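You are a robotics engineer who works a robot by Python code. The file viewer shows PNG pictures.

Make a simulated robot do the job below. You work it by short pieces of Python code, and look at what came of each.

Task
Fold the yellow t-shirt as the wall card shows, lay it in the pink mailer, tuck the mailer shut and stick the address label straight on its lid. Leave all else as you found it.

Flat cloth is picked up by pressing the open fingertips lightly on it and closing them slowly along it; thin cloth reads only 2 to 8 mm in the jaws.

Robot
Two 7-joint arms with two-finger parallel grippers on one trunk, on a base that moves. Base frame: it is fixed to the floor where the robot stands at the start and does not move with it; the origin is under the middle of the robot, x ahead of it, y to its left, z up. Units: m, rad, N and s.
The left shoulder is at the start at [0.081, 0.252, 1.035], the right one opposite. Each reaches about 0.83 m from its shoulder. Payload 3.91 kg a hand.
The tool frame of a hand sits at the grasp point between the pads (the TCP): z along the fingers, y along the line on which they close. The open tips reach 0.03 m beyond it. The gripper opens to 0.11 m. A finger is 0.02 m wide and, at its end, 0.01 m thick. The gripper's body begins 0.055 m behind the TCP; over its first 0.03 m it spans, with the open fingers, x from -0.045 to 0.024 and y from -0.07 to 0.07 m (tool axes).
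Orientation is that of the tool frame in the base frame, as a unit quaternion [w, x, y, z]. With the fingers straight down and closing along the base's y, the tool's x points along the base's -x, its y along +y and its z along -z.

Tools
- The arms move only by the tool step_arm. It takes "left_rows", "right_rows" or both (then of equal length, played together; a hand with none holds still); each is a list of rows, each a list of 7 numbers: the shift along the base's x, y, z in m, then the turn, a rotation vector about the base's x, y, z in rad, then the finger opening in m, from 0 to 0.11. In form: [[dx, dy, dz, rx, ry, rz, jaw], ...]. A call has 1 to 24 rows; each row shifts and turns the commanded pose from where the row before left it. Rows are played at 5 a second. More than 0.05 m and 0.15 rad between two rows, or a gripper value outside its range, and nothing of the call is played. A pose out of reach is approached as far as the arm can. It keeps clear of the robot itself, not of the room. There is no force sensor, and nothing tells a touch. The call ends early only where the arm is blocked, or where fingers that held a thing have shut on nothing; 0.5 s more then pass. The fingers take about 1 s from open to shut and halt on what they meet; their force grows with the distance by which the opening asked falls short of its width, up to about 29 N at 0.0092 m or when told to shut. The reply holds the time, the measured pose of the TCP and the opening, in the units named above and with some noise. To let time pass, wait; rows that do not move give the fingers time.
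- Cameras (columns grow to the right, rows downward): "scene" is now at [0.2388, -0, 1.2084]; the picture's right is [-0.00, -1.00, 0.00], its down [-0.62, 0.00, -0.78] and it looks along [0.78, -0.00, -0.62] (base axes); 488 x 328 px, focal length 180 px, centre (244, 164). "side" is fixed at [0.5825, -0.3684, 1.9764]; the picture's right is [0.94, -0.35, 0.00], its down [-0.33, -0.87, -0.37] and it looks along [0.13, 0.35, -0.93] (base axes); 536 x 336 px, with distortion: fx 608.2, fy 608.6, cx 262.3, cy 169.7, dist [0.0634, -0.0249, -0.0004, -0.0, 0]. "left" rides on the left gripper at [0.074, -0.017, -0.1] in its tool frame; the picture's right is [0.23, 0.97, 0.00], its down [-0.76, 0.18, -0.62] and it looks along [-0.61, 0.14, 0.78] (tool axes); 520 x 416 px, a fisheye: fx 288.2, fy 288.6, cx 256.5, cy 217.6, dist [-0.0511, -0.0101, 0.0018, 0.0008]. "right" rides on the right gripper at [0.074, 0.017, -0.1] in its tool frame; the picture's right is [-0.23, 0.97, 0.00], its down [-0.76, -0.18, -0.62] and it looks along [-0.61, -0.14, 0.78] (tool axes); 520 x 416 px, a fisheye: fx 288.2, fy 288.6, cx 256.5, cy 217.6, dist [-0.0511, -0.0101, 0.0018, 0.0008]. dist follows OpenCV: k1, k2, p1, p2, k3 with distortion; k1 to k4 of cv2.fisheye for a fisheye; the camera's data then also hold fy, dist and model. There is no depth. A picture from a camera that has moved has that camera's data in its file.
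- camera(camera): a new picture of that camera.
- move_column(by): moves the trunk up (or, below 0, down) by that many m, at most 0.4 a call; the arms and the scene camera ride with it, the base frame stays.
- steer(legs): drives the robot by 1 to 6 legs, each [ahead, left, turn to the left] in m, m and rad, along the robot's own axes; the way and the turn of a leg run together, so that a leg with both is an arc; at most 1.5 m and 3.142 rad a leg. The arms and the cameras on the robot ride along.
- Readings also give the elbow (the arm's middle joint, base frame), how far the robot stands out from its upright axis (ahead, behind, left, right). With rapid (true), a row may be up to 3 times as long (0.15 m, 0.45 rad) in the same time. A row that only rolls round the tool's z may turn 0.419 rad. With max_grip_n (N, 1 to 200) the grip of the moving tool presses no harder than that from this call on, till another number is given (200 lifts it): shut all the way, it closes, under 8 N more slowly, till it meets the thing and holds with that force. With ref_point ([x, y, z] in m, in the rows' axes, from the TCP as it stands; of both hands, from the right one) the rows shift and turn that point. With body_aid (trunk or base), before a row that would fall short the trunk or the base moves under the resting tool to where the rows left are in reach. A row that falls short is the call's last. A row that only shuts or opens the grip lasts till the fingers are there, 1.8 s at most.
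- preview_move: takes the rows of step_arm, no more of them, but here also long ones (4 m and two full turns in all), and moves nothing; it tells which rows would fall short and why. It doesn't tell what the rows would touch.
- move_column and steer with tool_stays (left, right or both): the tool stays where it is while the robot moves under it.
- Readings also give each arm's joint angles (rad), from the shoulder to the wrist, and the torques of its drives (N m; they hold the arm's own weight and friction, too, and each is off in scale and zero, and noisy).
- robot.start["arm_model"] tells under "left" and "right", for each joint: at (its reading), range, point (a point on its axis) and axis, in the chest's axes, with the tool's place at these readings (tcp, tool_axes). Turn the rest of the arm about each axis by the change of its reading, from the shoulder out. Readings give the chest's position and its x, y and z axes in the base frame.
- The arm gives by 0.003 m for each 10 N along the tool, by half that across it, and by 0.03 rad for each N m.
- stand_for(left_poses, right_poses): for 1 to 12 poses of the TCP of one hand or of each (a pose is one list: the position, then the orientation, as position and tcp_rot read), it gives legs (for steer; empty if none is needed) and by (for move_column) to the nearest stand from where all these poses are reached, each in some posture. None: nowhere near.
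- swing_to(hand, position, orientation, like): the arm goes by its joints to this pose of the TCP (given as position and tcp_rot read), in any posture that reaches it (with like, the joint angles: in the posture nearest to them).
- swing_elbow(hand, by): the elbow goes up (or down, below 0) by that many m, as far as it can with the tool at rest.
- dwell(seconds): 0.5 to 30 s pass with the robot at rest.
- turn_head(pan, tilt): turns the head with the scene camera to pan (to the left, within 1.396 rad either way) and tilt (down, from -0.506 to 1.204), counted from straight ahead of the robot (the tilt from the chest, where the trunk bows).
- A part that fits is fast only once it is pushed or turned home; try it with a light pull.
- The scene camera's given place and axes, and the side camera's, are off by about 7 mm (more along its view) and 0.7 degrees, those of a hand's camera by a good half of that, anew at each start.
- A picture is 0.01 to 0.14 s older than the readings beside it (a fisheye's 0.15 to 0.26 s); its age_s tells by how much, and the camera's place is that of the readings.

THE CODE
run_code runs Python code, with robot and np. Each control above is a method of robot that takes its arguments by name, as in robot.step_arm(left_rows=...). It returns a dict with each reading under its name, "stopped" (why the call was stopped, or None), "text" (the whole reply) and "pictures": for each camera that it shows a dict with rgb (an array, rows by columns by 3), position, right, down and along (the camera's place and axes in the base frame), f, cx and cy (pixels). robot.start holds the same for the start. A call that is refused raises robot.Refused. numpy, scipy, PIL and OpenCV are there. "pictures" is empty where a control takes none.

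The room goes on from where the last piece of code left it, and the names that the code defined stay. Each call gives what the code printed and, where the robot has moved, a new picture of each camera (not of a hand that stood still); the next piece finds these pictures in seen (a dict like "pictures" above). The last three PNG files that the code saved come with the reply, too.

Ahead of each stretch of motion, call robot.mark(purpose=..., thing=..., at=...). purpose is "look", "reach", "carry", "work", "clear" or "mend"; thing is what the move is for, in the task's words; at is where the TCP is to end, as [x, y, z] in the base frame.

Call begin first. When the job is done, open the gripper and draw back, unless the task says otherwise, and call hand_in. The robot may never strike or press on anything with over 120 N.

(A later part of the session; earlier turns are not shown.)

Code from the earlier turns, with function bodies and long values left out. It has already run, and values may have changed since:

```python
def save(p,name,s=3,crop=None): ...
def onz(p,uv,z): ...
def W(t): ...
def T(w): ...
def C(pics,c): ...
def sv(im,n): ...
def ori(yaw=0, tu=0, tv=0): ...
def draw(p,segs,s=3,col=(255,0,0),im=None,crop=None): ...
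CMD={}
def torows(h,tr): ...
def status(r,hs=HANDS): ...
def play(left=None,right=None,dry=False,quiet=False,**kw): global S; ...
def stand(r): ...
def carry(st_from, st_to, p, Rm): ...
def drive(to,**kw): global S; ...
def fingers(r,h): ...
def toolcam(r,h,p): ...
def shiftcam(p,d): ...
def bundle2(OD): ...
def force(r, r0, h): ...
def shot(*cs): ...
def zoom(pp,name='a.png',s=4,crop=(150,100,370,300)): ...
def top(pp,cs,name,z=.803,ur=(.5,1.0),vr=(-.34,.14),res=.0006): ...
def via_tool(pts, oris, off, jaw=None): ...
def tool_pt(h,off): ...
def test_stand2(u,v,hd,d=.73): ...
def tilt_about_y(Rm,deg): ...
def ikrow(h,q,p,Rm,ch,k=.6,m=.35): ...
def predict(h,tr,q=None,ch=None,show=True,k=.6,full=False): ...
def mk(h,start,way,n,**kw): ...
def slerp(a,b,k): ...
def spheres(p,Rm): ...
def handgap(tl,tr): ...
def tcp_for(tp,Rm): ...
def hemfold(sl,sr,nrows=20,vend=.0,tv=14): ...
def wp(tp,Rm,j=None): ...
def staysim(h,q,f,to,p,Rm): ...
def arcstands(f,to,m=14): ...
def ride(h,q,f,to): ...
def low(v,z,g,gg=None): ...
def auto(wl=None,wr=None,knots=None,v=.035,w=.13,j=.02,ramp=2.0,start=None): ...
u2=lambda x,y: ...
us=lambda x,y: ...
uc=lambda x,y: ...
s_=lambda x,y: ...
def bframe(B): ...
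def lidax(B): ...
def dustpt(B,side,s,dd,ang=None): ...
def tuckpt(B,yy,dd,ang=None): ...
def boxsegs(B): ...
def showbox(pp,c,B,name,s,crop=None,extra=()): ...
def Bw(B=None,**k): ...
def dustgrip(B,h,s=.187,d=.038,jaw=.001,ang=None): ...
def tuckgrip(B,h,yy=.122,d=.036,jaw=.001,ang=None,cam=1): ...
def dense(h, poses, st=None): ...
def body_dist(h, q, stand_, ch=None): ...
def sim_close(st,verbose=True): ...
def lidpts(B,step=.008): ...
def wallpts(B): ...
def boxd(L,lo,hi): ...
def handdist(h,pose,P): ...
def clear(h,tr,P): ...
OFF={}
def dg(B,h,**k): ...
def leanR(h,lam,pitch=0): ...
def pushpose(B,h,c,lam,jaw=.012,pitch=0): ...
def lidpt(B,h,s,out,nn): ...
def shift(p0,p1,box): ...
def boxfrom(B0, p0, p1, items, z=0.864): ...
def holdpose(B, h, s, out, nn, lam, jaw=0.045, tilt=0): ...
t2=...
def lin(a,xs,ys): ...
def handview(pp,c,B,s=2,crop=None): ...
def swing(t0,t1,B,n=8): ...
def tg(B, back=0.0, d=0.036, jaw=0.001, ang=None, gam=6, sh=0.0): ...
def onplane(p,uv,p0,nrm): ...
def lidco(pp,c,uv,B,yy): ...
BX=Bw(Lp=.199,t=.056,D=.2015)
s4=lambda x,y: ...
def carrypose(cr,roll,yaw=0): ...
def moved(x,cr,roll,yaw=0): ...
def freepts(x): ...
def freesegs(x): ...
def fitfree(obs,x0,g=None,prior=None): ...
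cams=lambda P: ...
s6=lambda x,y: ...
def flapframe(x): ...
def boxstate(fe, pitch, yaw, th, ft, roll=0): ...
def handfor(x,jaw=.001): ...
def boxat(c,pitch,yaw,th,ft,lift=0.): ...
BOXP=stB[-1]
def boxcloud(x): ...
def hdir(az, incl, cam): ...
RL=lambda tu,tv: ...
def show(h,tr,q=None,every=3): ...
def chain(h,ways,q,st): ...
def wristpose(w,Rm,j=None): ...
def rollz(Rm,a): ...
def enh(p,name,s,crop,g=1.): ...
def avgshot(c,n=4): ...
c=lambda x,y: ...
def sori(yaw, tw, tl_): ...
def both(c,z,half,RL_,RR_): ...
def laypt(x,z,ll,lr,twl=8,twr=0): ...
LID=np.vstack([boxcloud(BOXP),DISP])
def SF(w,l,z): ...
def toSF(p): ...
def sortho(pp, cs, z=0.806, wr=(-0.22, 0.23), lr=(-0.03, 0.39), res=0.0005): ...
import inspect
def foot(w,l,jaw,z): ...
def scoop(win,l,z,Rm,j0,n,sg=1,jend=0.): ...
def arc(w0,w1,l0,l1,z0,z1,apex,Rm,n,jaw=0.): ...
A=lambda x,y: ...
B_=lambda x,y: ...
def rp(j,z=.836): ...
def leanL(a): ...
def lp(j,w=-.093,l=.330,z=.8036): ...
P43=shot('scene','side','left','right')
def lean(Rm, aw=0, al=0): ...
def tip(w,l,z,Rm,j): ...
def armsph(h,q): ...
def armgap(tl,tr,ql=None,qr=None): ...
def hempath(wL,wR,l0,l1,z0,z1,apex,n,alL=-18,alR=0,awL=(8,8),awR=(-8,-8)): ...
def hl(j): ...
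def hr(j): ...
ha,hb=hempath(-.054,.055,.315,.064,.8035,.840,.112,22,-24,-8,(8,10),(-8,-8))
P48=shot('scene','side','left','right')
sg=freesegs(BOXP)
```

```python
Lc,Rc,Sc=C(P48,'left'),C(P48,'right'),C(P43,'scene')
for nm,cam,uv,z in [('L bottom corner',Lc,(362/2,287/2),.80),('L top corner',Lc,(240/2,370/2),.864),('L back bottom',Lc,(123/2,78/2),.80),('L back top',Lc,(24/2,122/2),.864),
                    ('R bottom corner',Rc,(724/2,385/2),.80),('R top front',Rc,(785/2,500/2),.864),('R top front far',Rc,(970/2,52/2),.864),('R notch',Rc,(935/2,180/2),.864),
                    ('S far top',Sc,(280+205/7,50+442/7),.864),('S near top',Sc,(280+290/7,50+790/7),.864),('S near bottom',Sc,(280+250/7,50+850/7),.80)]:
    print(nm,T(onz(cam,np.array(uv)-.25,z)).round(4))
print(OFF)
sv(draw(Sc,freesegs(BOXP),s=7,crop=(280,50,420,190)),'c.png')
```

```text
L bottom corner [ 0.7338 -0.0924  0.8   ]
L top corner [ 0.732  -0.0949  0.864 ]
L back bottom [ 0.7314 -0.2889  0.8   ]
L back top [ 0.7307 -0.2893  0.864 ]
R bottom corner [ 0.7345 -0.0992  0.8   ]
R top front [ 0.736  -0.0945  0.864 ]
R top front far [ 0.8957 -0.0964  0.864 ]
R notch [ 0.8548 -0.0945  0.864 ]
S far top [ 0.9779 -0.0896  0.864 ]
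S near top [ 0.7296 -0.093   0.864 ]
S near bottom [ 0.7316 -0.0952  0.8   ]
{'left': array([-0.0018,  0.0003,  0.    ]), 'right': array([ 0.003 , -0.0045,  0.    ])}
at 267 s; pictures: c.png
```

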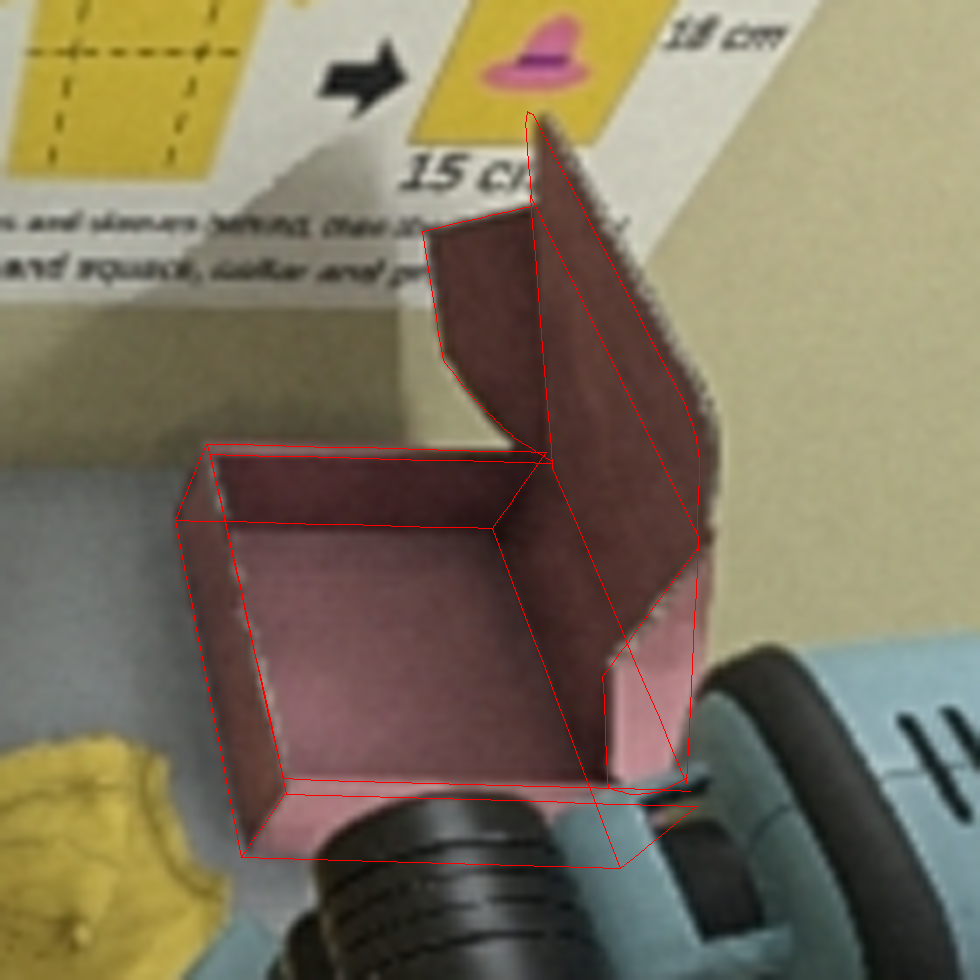

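```python
BP=Bw(u=.8545,v=-.2935,yaw=-90,th=60,ft=0,fl=50,fr=50)
print([np.round(x,3) for x in lidax(BP)], [np.round(x,3) for x in bframe(BP)])
def gripT(B,beta=50,back=0.,jaw=.001,yy=-.073,dd=.018):
    c=tuckpt(B,yy,dd); t=(tuckpt(B,yy,dd+.01)-c)/.01; hy=(tuckpt(B,yy+.01,dd)-c)/.01
    b=np.radians(beta); z=np.cos(b)*hy-np.sin(b)*t; x=np.sin(b)*hy+np.cos(b)*t
    Rm=np.array([x,np.cross(z,x),z]).T
    return [c-(.03+back)*z+OFF['right'],Rm,float(jaw)]
print(gripT(BP)[0].round(3),gripT(BP)[1].round(2))
RLp=lean(ori(19),0,-50)
print(RLp.round(2))
def stopL(up=0.,jaw=0.):
    sg=-np.sign(RLp[2,1])
    return [np.array([.766,-.095,.865+up])+OFF['left']-RLp@np.array([0,sg*.0105,.02]),RLp,float(jaw)]
print(stopL()[0])
R1=CMD['left'][1]; R2=CMD['right'][1]
wl=[tip(-.054,.058,.834,R1,.012),tip(-.054,.044,.835,R1,.026),tip(-.054,.028,.838,lean(ori(19),9,-28),.03),tip(-.054,.030,.865,lean(ori(19),8,-34),.024),tip(-.05,.03,.885,lean(ori(19),6,-42),.016),tip(-.025,.005,.895,lean(ori(19),3,-48),.0),stopL(.02)]
g0=gripT(BP,back=.055,jaw=.045)
wr=[tip(.055,.058,.833,R2,.012),tip(.055,.044,.834,R2,.026),tip(.055,.028,.837,R2,.03),tip(.06,.034,.875,R2,.034),[np.array([.785,-.02,1.0]),slerp(R2,g0[1],.3),.04],[np.array([.745,-.08,1.10]),slerp(R2,g0[1],.7),.045],g0]
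tl,tr=auto(wl,wr,v=.025)
print(len(tl)); show('left',tl); show('right',tr); print(handgap(tl,tr))
g,ql,qr=armgap(tl,tr); print(g)
PB=np.vstack([lidpts(BP),wallpts(BP)]); print(PB.shape,PB.min(0),PB.max(0))
print([handdist('right',x,PB) for x in tr]); print([handdist('left',x,PB) for x in tl])
```

```text
[array([ 0.854, -0.294,  0.864]), array([-0.   ,  0.5  ,  0.866]), array([1., 0., 0.]), array([-0.   ,  0.866, -0.5  ])] [array([ 0.854, -0.294,  0.864]), array([[ 0.,  1.,  0.],
       [-1.,  0.,  0.],
       [ 0.,  0.,  1.]])]
[ 0.765 -0.178  1.072] [[ 0.77 -0.    0.64]
 [ 0.32 -0.87 -0.38]
 [ 0.56  0.5  -0.66]]
[[-0.95 -0.21  0.25]
 [-0.33  0.61 -0.72]
 [ 0.   -0.77 -0.64]]
[ 0.7614 -0.0866  0.8859]
18
left 18 err 0.0001 mg 0.12 obst 0.070 hand 0.017 step 0.14 q [ 1.42 -0.25 -1.68  0.93 -1.82  0.47 -1.65] elb [0.58 0.32 1.11]
right 18 err 0.0002 mg 0.16 obst 0.022 hand 0.014 step 0.11 q [ 2.27  1.08 -2.07  2.35 -2.31  1.58  1.14] elb [ 0.48 -0.36  1.3 ]
[0.044 0.044 0.044 0.048 0.05  0.049 0.047 0.043 0.038 0.036 0.035 0.034 0.036 0.042 0.05  0.065 0.079 0.086]
[0.04  0.042 0.046 0.053 0.059 0.058 0.056 0.054 0.051 0.049 0.048 0.046 0.047 0.053 0.062 0.076 0.09  0.098]
Traceback (most recent call last):
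  File "code164", line 22, in <module>
    PB=np.vstack([lidpts(BP),wallpts(BP)]); print(PB.shape,PB.min(0),PB.max(0))
ValueError: setting an array element with a sequence. The requested array has an inhomogeneous shape after 1 dimensions. The detected shape was (2,) + inhomogeneous part.
at 267 s; pictures: none, as the robot has not moved
```

```python
def cloud(B):
    a_=lidpts(B); a_=np.vstack(a_) if isinstance(a_,(tuple,list)) else a_
    return np.vstack([a_,wallpts(B)])
PB=cloud(BP); print(PB.shape,PB.min(0),PB.max(0)); print(np.shape(LID))
print([handdist('right',x,PB) for x in tr]); print([handdist('left',x,PB) for x in tl])
def armbox(h,trj,P,q=None):
    Q=predict(h,trj,q=q,show=False,full=True)[0]; o=[]
    for k,q_ in enumerate(Q):
        Pp=P[k] if isinstance(P,list) else P
        c_,r_=armsph(h,q_); c_=c_[:16]; r_=r_[:16]
        o.append((np.linalg.norm(c_[:,None]-Pp[None],axis=2)-r_[:,None]).min())
    return np.round(o,3)
print(armbox('right',tr,PB))
t2=[gripT(BP,back=b,jaw=.04) for b in (.04,.02,0)]+[gripT(Bw(BP,th=t)) for t in np.r_[np.linspace(60,138,14),np.linspace(132,96,7)]]
q2=show('right',t2,qr)
for q_ in predict('right',t2,q=qr,show=False,full=True)[0][::2]: print(np.round(q_,2))
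```

```text
Traceback (most recent call last):
  File "code165", line 4, in <module>
    PB=cloud(BP); print(PB.shape,PB.min(0),PB.max(0)); print(np.shape(LID))
  File "code165", line 2, in cloud
    a_=lidpts(B); a_=np.vstack(a_) if isinstance(a_,(tuple,list)) else a_
                     ~~~~~~~~~^^^^
ValueError: all the input array dimensions except for the concatenation axis must match exactly, but along dimension 1, the array at index 0 has size 3 and the array at index 1 has size 1
at 267 s; pictures: none, as the robot has not moved
```

```python
def cloud(B): return np.vstack([lidpts(B)[0],wallpts(B)])
PB=cloud(BP); print(PB.shape,PB.min(0),PB.max(0)); print(np.shape(LID))
print([handdist('right',x,PB) for x in tr][-7:]); print([handdist('left',x,PB) for x in tl][-8:])
def armbox(h,trj,P,q=None):
    Q=predict(h,trj,q=q,show=False,full=True)[0]; o=[]
    for k,q_ in enumerate(Q):
        Pp=P[k] if isinstance(P,list) else P
        c_,r_=armsph(h,q_); c_=c_[:16]; r_=r_[:16]
        o.append((np.linalg.norm(c_[:,None]-Pp[None],axis=2)-r_[:,None]).min())
    return np.round(o,3)
print(armbox('right',tr,PB))
t2=[gripT(BP,back=b,jaw=.04) for b in (.04,.02,0)]+[gripT(Bw(BP,th=t)) for t in np.r_[np.linspace(60,138,14),np.linspace(132,96,7)]]
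q2=show('right',t2,qr)
for q_ in predict('right',t2,q=qr,show=False,full=True)[0][::2]: print(np.round(q_,2))
```

```text
(2300, 3) [ 0.73  -0.295  0.804] [ 0.979  -0.092   1.0848]
(1605, 3)
[array([0.0764, 0.1351, 0.0911, 0.1671]), array([0.0627, 0.1165, 0.099 , 0.1685]), array([0.0439, 0.096 , 0.1053, 0.1653]), array([0.0262, 0.0732, 0.1051, 0.157 ]), array([0.0171, 0.0495, 0.1015, 0.1491]), array([0.0205, 0.0306, 0.0967, 0.1432]), array([0.0277, 0.0205, 0.0935, 0.1403])]
[array([0.0527, 0.0488, 0.131 , 0.1865]), array([0.0452, 0.0445, 0.1283, 0.1815]), array([0.0369, 0.038 , 0.1219, 0.1725]), array([0.0284, 0.0323, 0.1125, 0.1609]), array([0.0224, 0.0297, 0.102 , 0.1487]), array([0.0199, 0.0278, 0.0916, 0.1374]), array([0.0174, 0.0265, 0.083 , 0.1283]), array([0.0165, 0.0262, 0.0784, 0.1232])]
[0.045 0.036 0.027 0.037 0.049 0.064 0.081 0.097 0.115 0.13  0.145 0.149 0.151 0.149 0.142 0.134 0.127 0.124]
right 24 err 0.0001 mg 0.19 obst 0.026 hand -0.009 step 0.30 q [ 2.37  1.58 -2.07  1.9  -1.74  0.94  0.45] elb [ 0.34 -0.42  1.23]
[ 2.25  1.08 -2.09  2.32 -2.34  1.55  1.13]
[ 2.19  1.08 -2.12  2.22 -2.41  1.45  1.11]
[ 2.23  1.19 -2.1   2.21 -2.35  1.35  1.03]
[ 2.29  1.4  -2.06  2.13 -2.17  1.15  0.83]
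[ 2.32  1.54 -2.03  1.99 -1.9   1.    0.59]
[ 2.32  1.61 -2.03  1.79 -1.56  0.89  0.3 ]
[ 2.3   1.61 -2.08  1.54 -1.14  0.86 -0.05]
[ 2.22  1.53 -2.18  1.23 -0.61  0.92 -0.42]
[ 1.91  1.34 -2.23  0.8  -0.01  1.18 -0.74]
[ 2.26  1.53 -2.22  1.23 -0.61  0.92 -0.43]
[ 2.36  1.61 -2.14  1.54 -1.14  0.86 -0.04]
[ 2.38  1.61 -2.09  1.79 -1.56  0.89  0.3 ]
at 267 s; pictures: none, as the robot has not moved
```

```python
robot.mark(purpose='mend',thing='pink mailer',at=[float(x) for x in W(gripT(BP)[0])])
tl,tr=auto(wl,wr,v=.021)
r=play(tl,tr)
P49=shot('scene','side','left','right')
sv(np.hstack([sortho(P49,['side','scene'],z=.815)]),'a.png')
def hv(pp,c,B,s=2,crop=None,extra=()):
    sg=[W(T(np.array(x))+OFF[c]) for x in boxsegs(B)] if c in OFF else boxsegs(B)
    return draw(C(pp,c),list(sg)+list(extra),s=s,crop=crop)
try:
    sv(handview(P49,'right',BP),'b.png'); sv(handview(P49,'left',BP),'c.png')
except Exception as ex: print(ex)
```

```text
left [ 0.7621 -0.0873  0.9059] off [ 0.7 -0.7  0. ] rot [ 0.3 -0.5  0.1] gap 0.0 q [ 1.5  -0.27 -1.83  0.93 -1.7   0.39 -1.6 ] tau [16.66, -5.04, 6.22, -0.76, 0.07, -0.93, 0.0] elb [0.59 0.31 1.13]
right [ 0.7298 -0.1586  1.1079] off [-0.  -1.7 -0.4] rot [0.2 0.3 0.2] gap 0.0435 q [ 2.27  1.09 -2.07  2.35 -2.31  1.58  1.13] tau [15.8, -0.18, 3.71, -1.0, -0.74, 0.17, 0.08] elb [ 0.48 -0.36  1.3 ]
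at 272 s; pictures: scene, right, left, side, a.png, b.png, c.png
```

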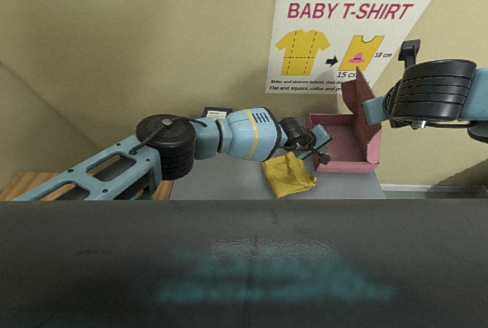

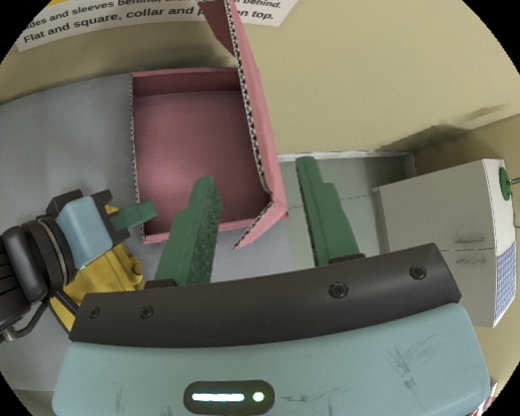

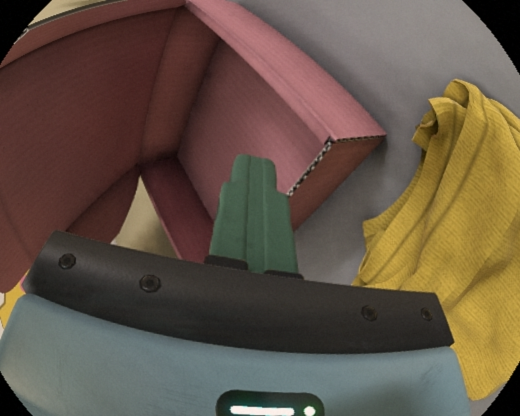

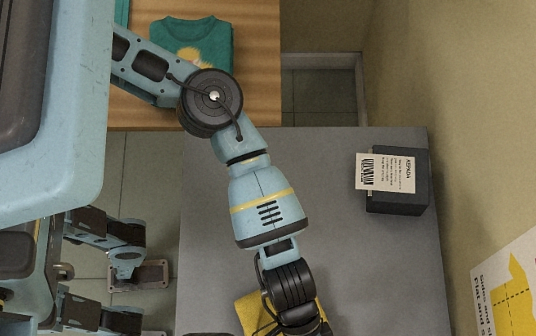

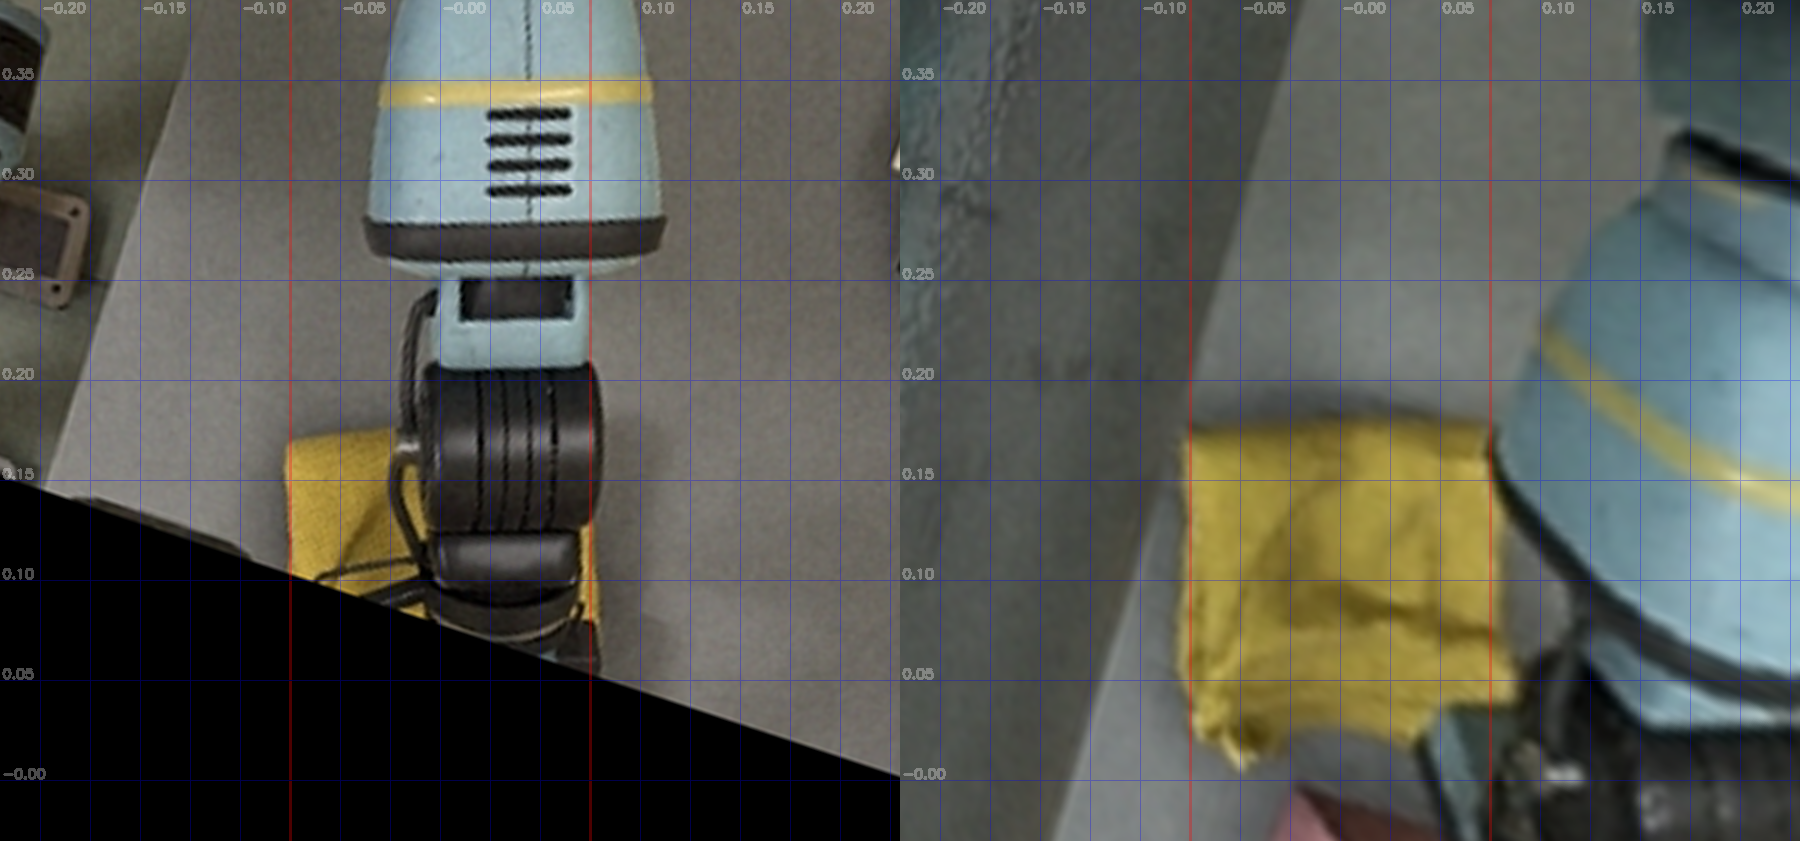

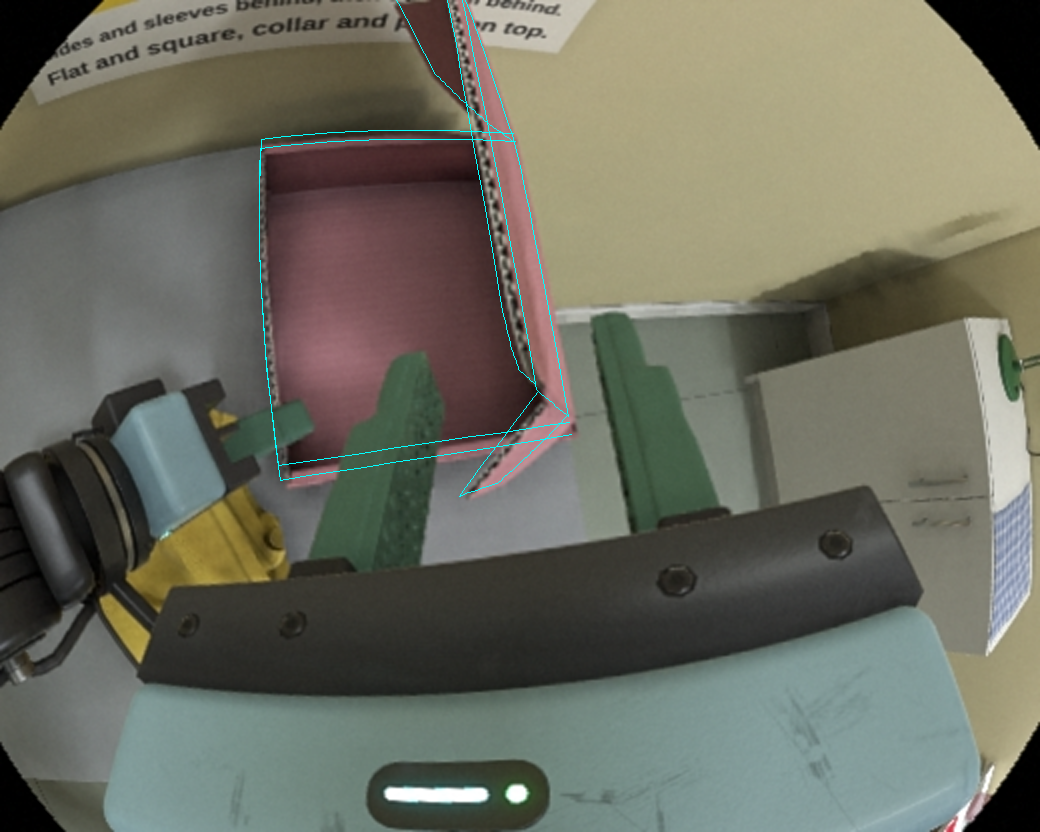

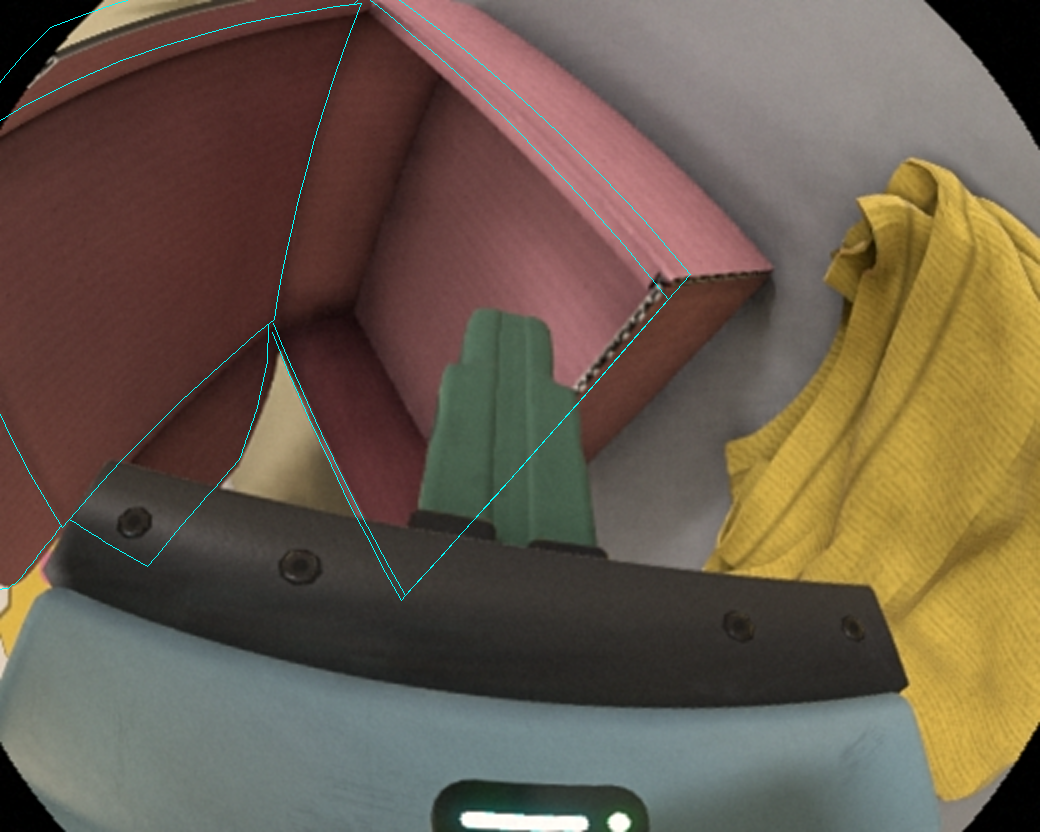

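```python
BP=Bw(BP,th=60.7,v=-.2940)
wr=[gripT(BP,back=.025,jaw=.036),gripT(BP,back=0,jaw=.016)]
tl,tr=auto([stopL(.0005)],wr,v=.016)
tr+=[gripT(BP,jaw=.008),gripT(BP,jaw=.001),gripT(BP,jaw=.001)]
tr+=[gripT(Bw(BP,th=t)) for t in (62.5,66,70.5,75.5,81,86.5,91,94,95)]
tl+=[tl[-1]]*(len(tr)-len(tl))
r=play(tl,tr)
P50=shot('scene','side','left','right')
Bn=Bw(BP,th=95)
sv(handview(P50,'right',Bn),'b.png'); sv(handview(P50,'left',Bn),'c.png')
sv(draw(C(P50,'scene'),boxsegs(Bn),s=6,crop=(270,50,440,200)),'a.png')
```

```text
left [ 0.7617 -0.0879  0.8862] off [ 0.3 -1.3 -0.2] rot [ 0.3 -0.5  0.1] gap 0.0 q [ 1.45 -0.29 -1.82  0.86 -1.66  0.37 -1.7 ] tau [16.56, -4.96, 5.7, -0.54, 0.17, -0.81, 0.02] elb [0.58 0.31 1.11]
right [ 0.7652 -0.3208  1.1028] off [-0.  -1.4 -0.3] rot [0.  0.1 0.3] gap 0.0022 q [ 2.26  1.57 -1.96  1.91 -1.76  0.94  0.46] tau [11.01, -2.3, 5.25, -0.85, -0.42, -0.94, 0.07] elb [ 0.35 -0.42  1.23]
at 276 s; pictures: scene, right, left, side, b.png, c.png, a.png
```

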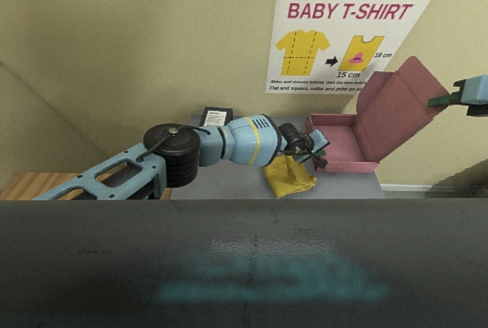

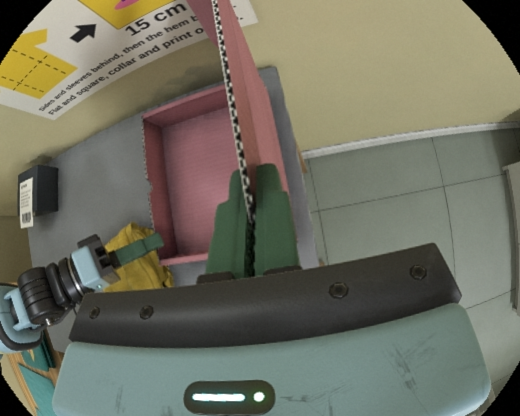

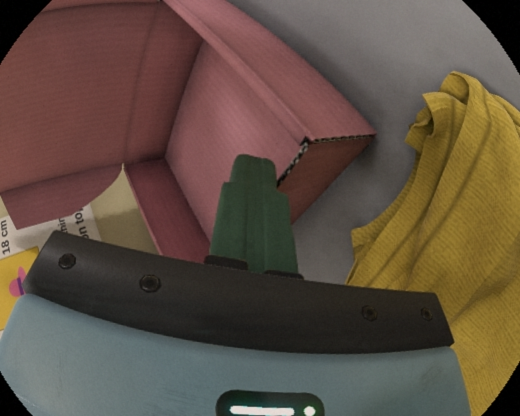

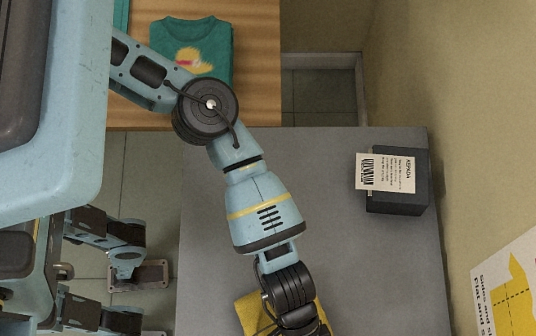

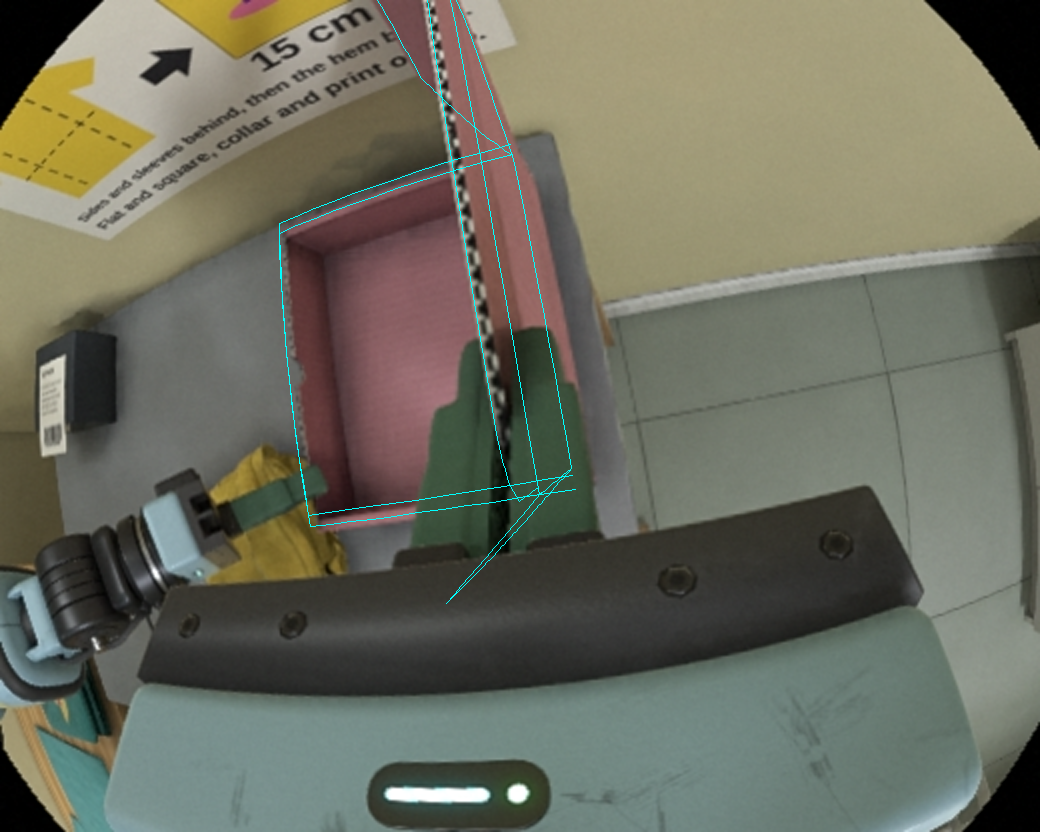

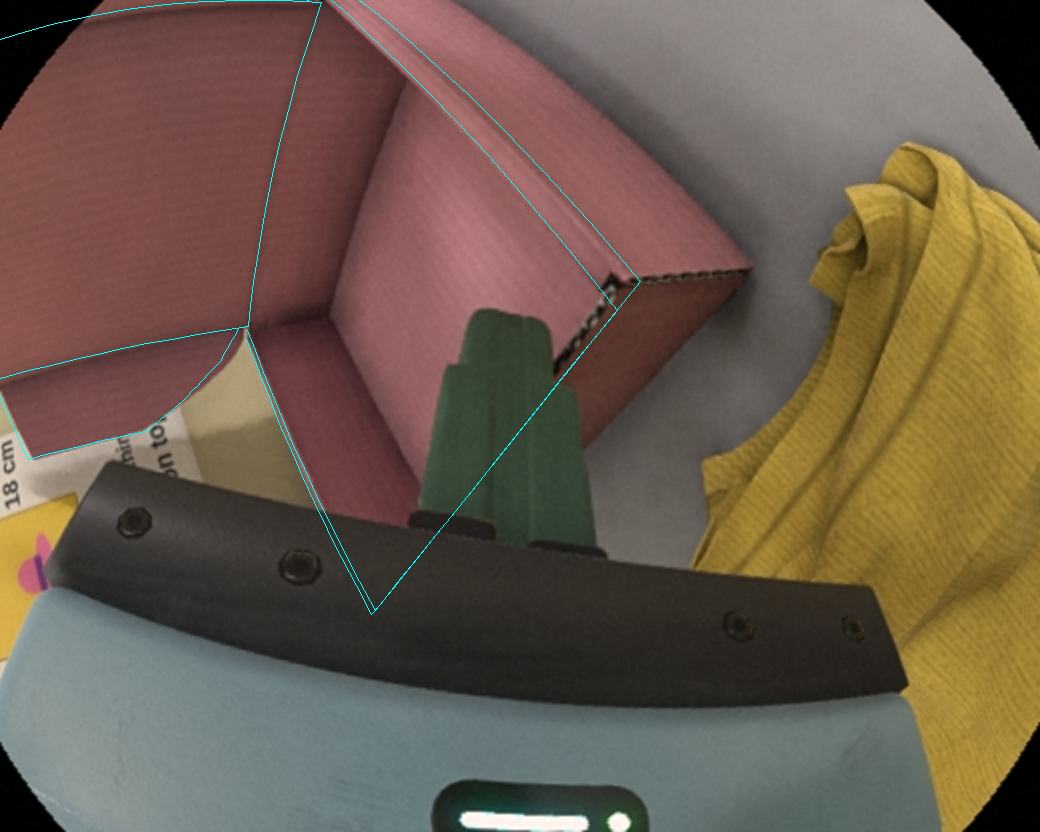

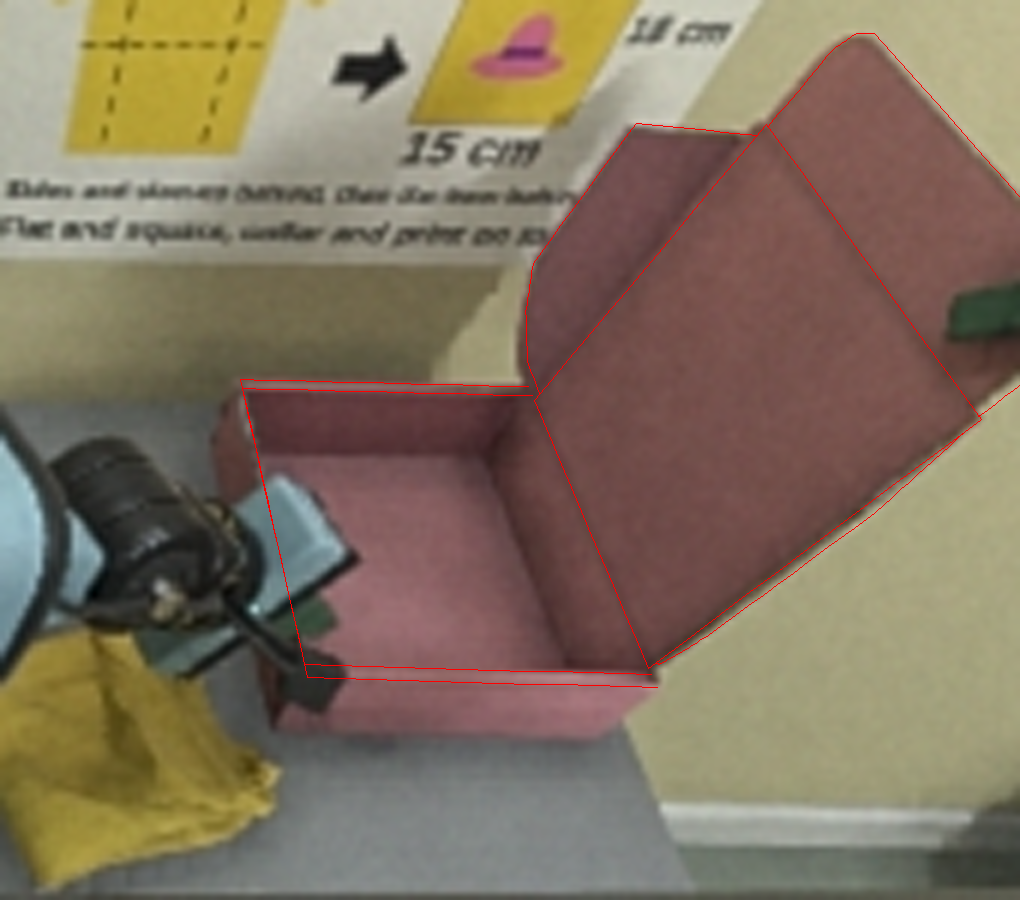

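```python
tr=[gripT(Bw(BP,th=t)) for t in (97,101,106,112,118,123.5,128,132,135,136,136,134,130,124.5,118,111.5,105,100,97,96)]
show('right',tr)
r=play(None,tr)
P51=shot('scene','left','right')
Bn=Bw(BP,th=96)
sv(handview(P51,'right',Bn),'b.png'); sv(handview(P51,'left',Bn),'c.png')
sv(draw(C(P51,'scene'),boxsegs(Bn),s=6,crop=(240,50,440,210)),'a.png')
```

```text
right 20 err 0.0001 mg 0.39 obst 0.117 hand 0.114 step 0.29 q [ 2.32  1.58 -2.03  1.89 -1.74  0.93  0.45] elb [ 0.34 -0.42  1.23]
right [ 0.7648 -0.3244  1.1031] off [-0.4 -0.9  0.4] rot [-0.2 -0.4  0. ] gap 0.0022 q [ 2.15  1.58 -1.86  1.9  -1.75  0.93  0.45] tau [8.75, -1.19, 4.07, -0.7, -0.08, -0.5, 0.0] elb [ 0.34 -0.42  1.23]
at 281 s; pictures: scene, right, side, b.png, c.png, a.png
```

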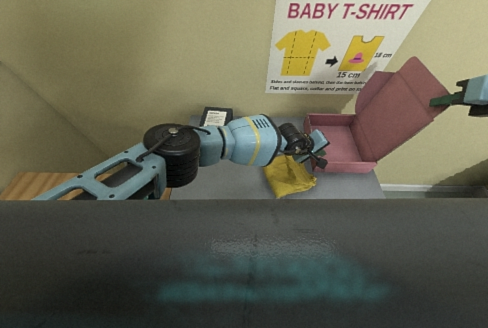

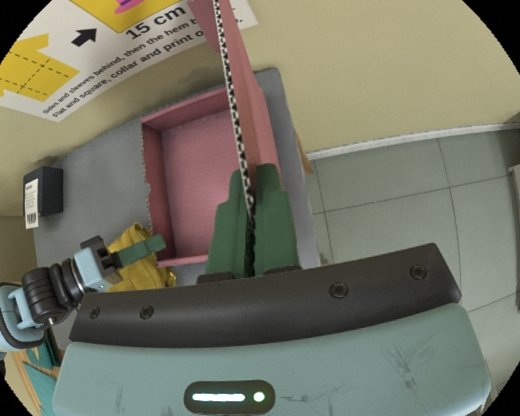

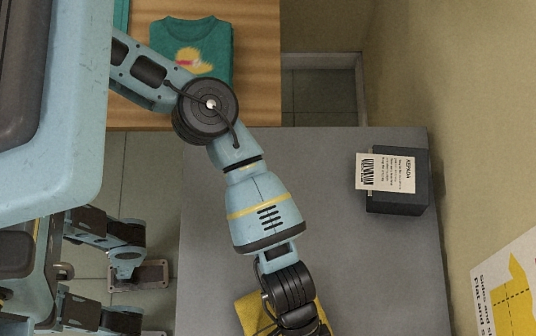

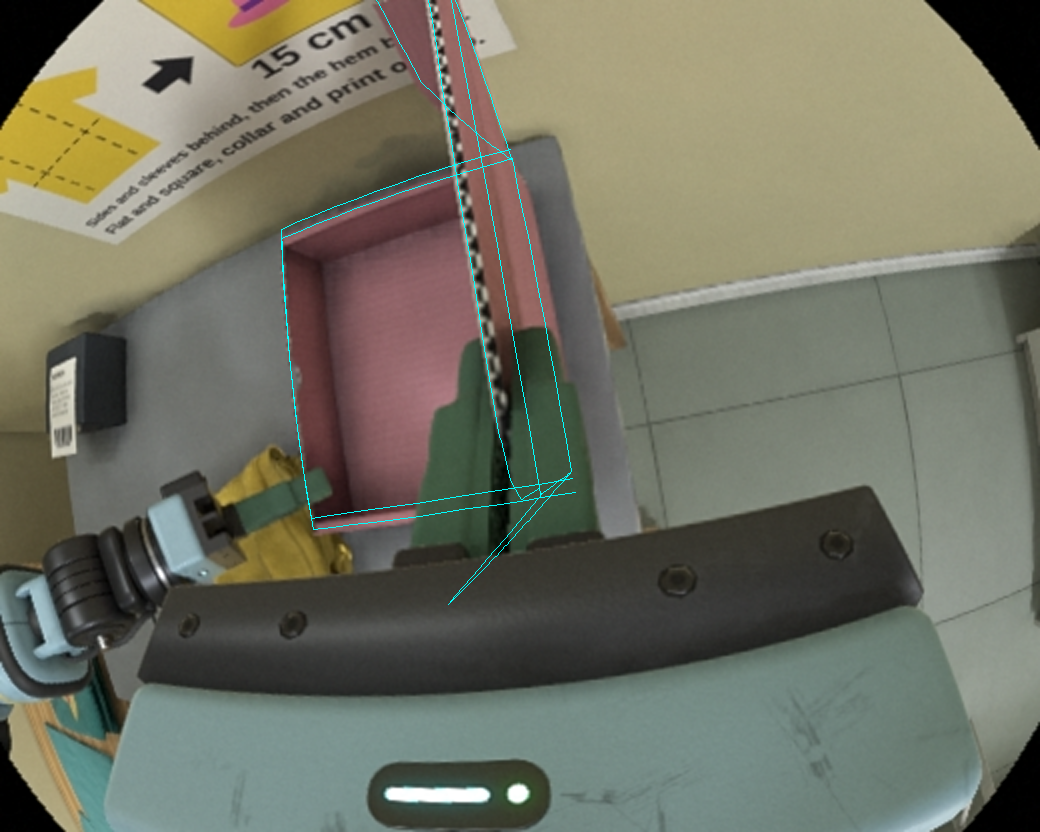

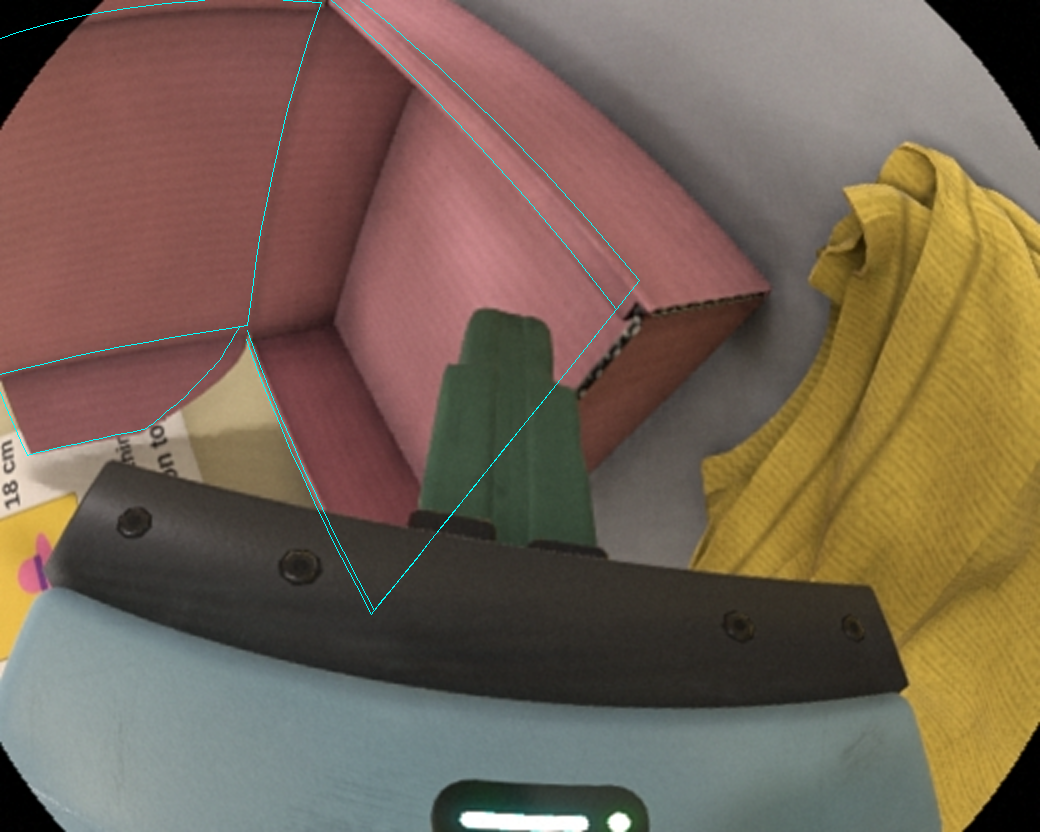

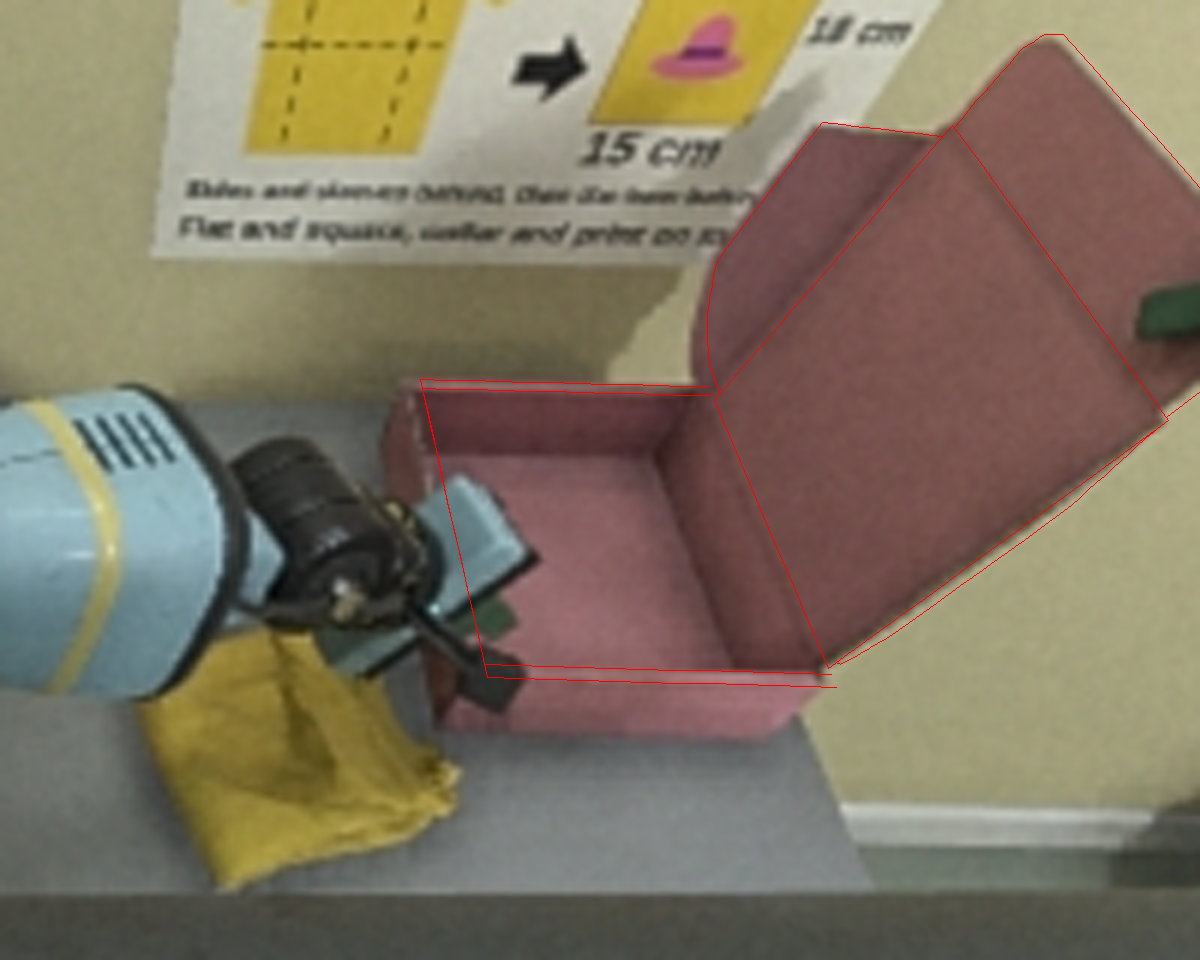

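```python
pk=SF(.001,.170,.8495)
wl=[[CMD['left'][0]+np.array([0,.008,.028]),RLp,.0],[SF(.008,.09,.925),RLp,.025],[SF(.002,.19,.905),RLp,.05],[pk-.052*RLp[:,2],RLp,.054]]
tl,_=auto(wl,None,v=.03)
show('left',tl)
robot.mark(purpose='reach',thing='yellow t-shirt',at=[float(x) for x in W(pk)])
r=play(tl,None)
P52=shot('scene','side','left','right')
sv(np.hstack([sortho(P52,['side','scene'],z=.815)]),'a.png')
sv(np.hstack([sortho(P52,['left','right'],z=.812)]),'b.png')
save(P52['left'],'c.png',s=2)
```

```text
left 11 err 0.0000 mg 0.13 obst 0.067 hand 0.057 step 0.19 q [ 1.44  0.44 -1.84  1.82 -2.45  0.44 -1.04] elb [0.57 0.54 1.11]
left [0.6763 0.1211 0.8826] off [ 0.1 -1.3 -0.3] rot [ 0.  -0.3 -0.2] gap 0.0525 q [ 1.43  0.44 -1.82  1.82 -2.44  0.45 -1.07] tau [14.87, -0.96, 7.67, 1.68, -0.08, -0.84, -0.02] elb [0.57 0.54 1.11]
at 283 s; pictures: scene, left, side, a.png, b.png, c.png
```

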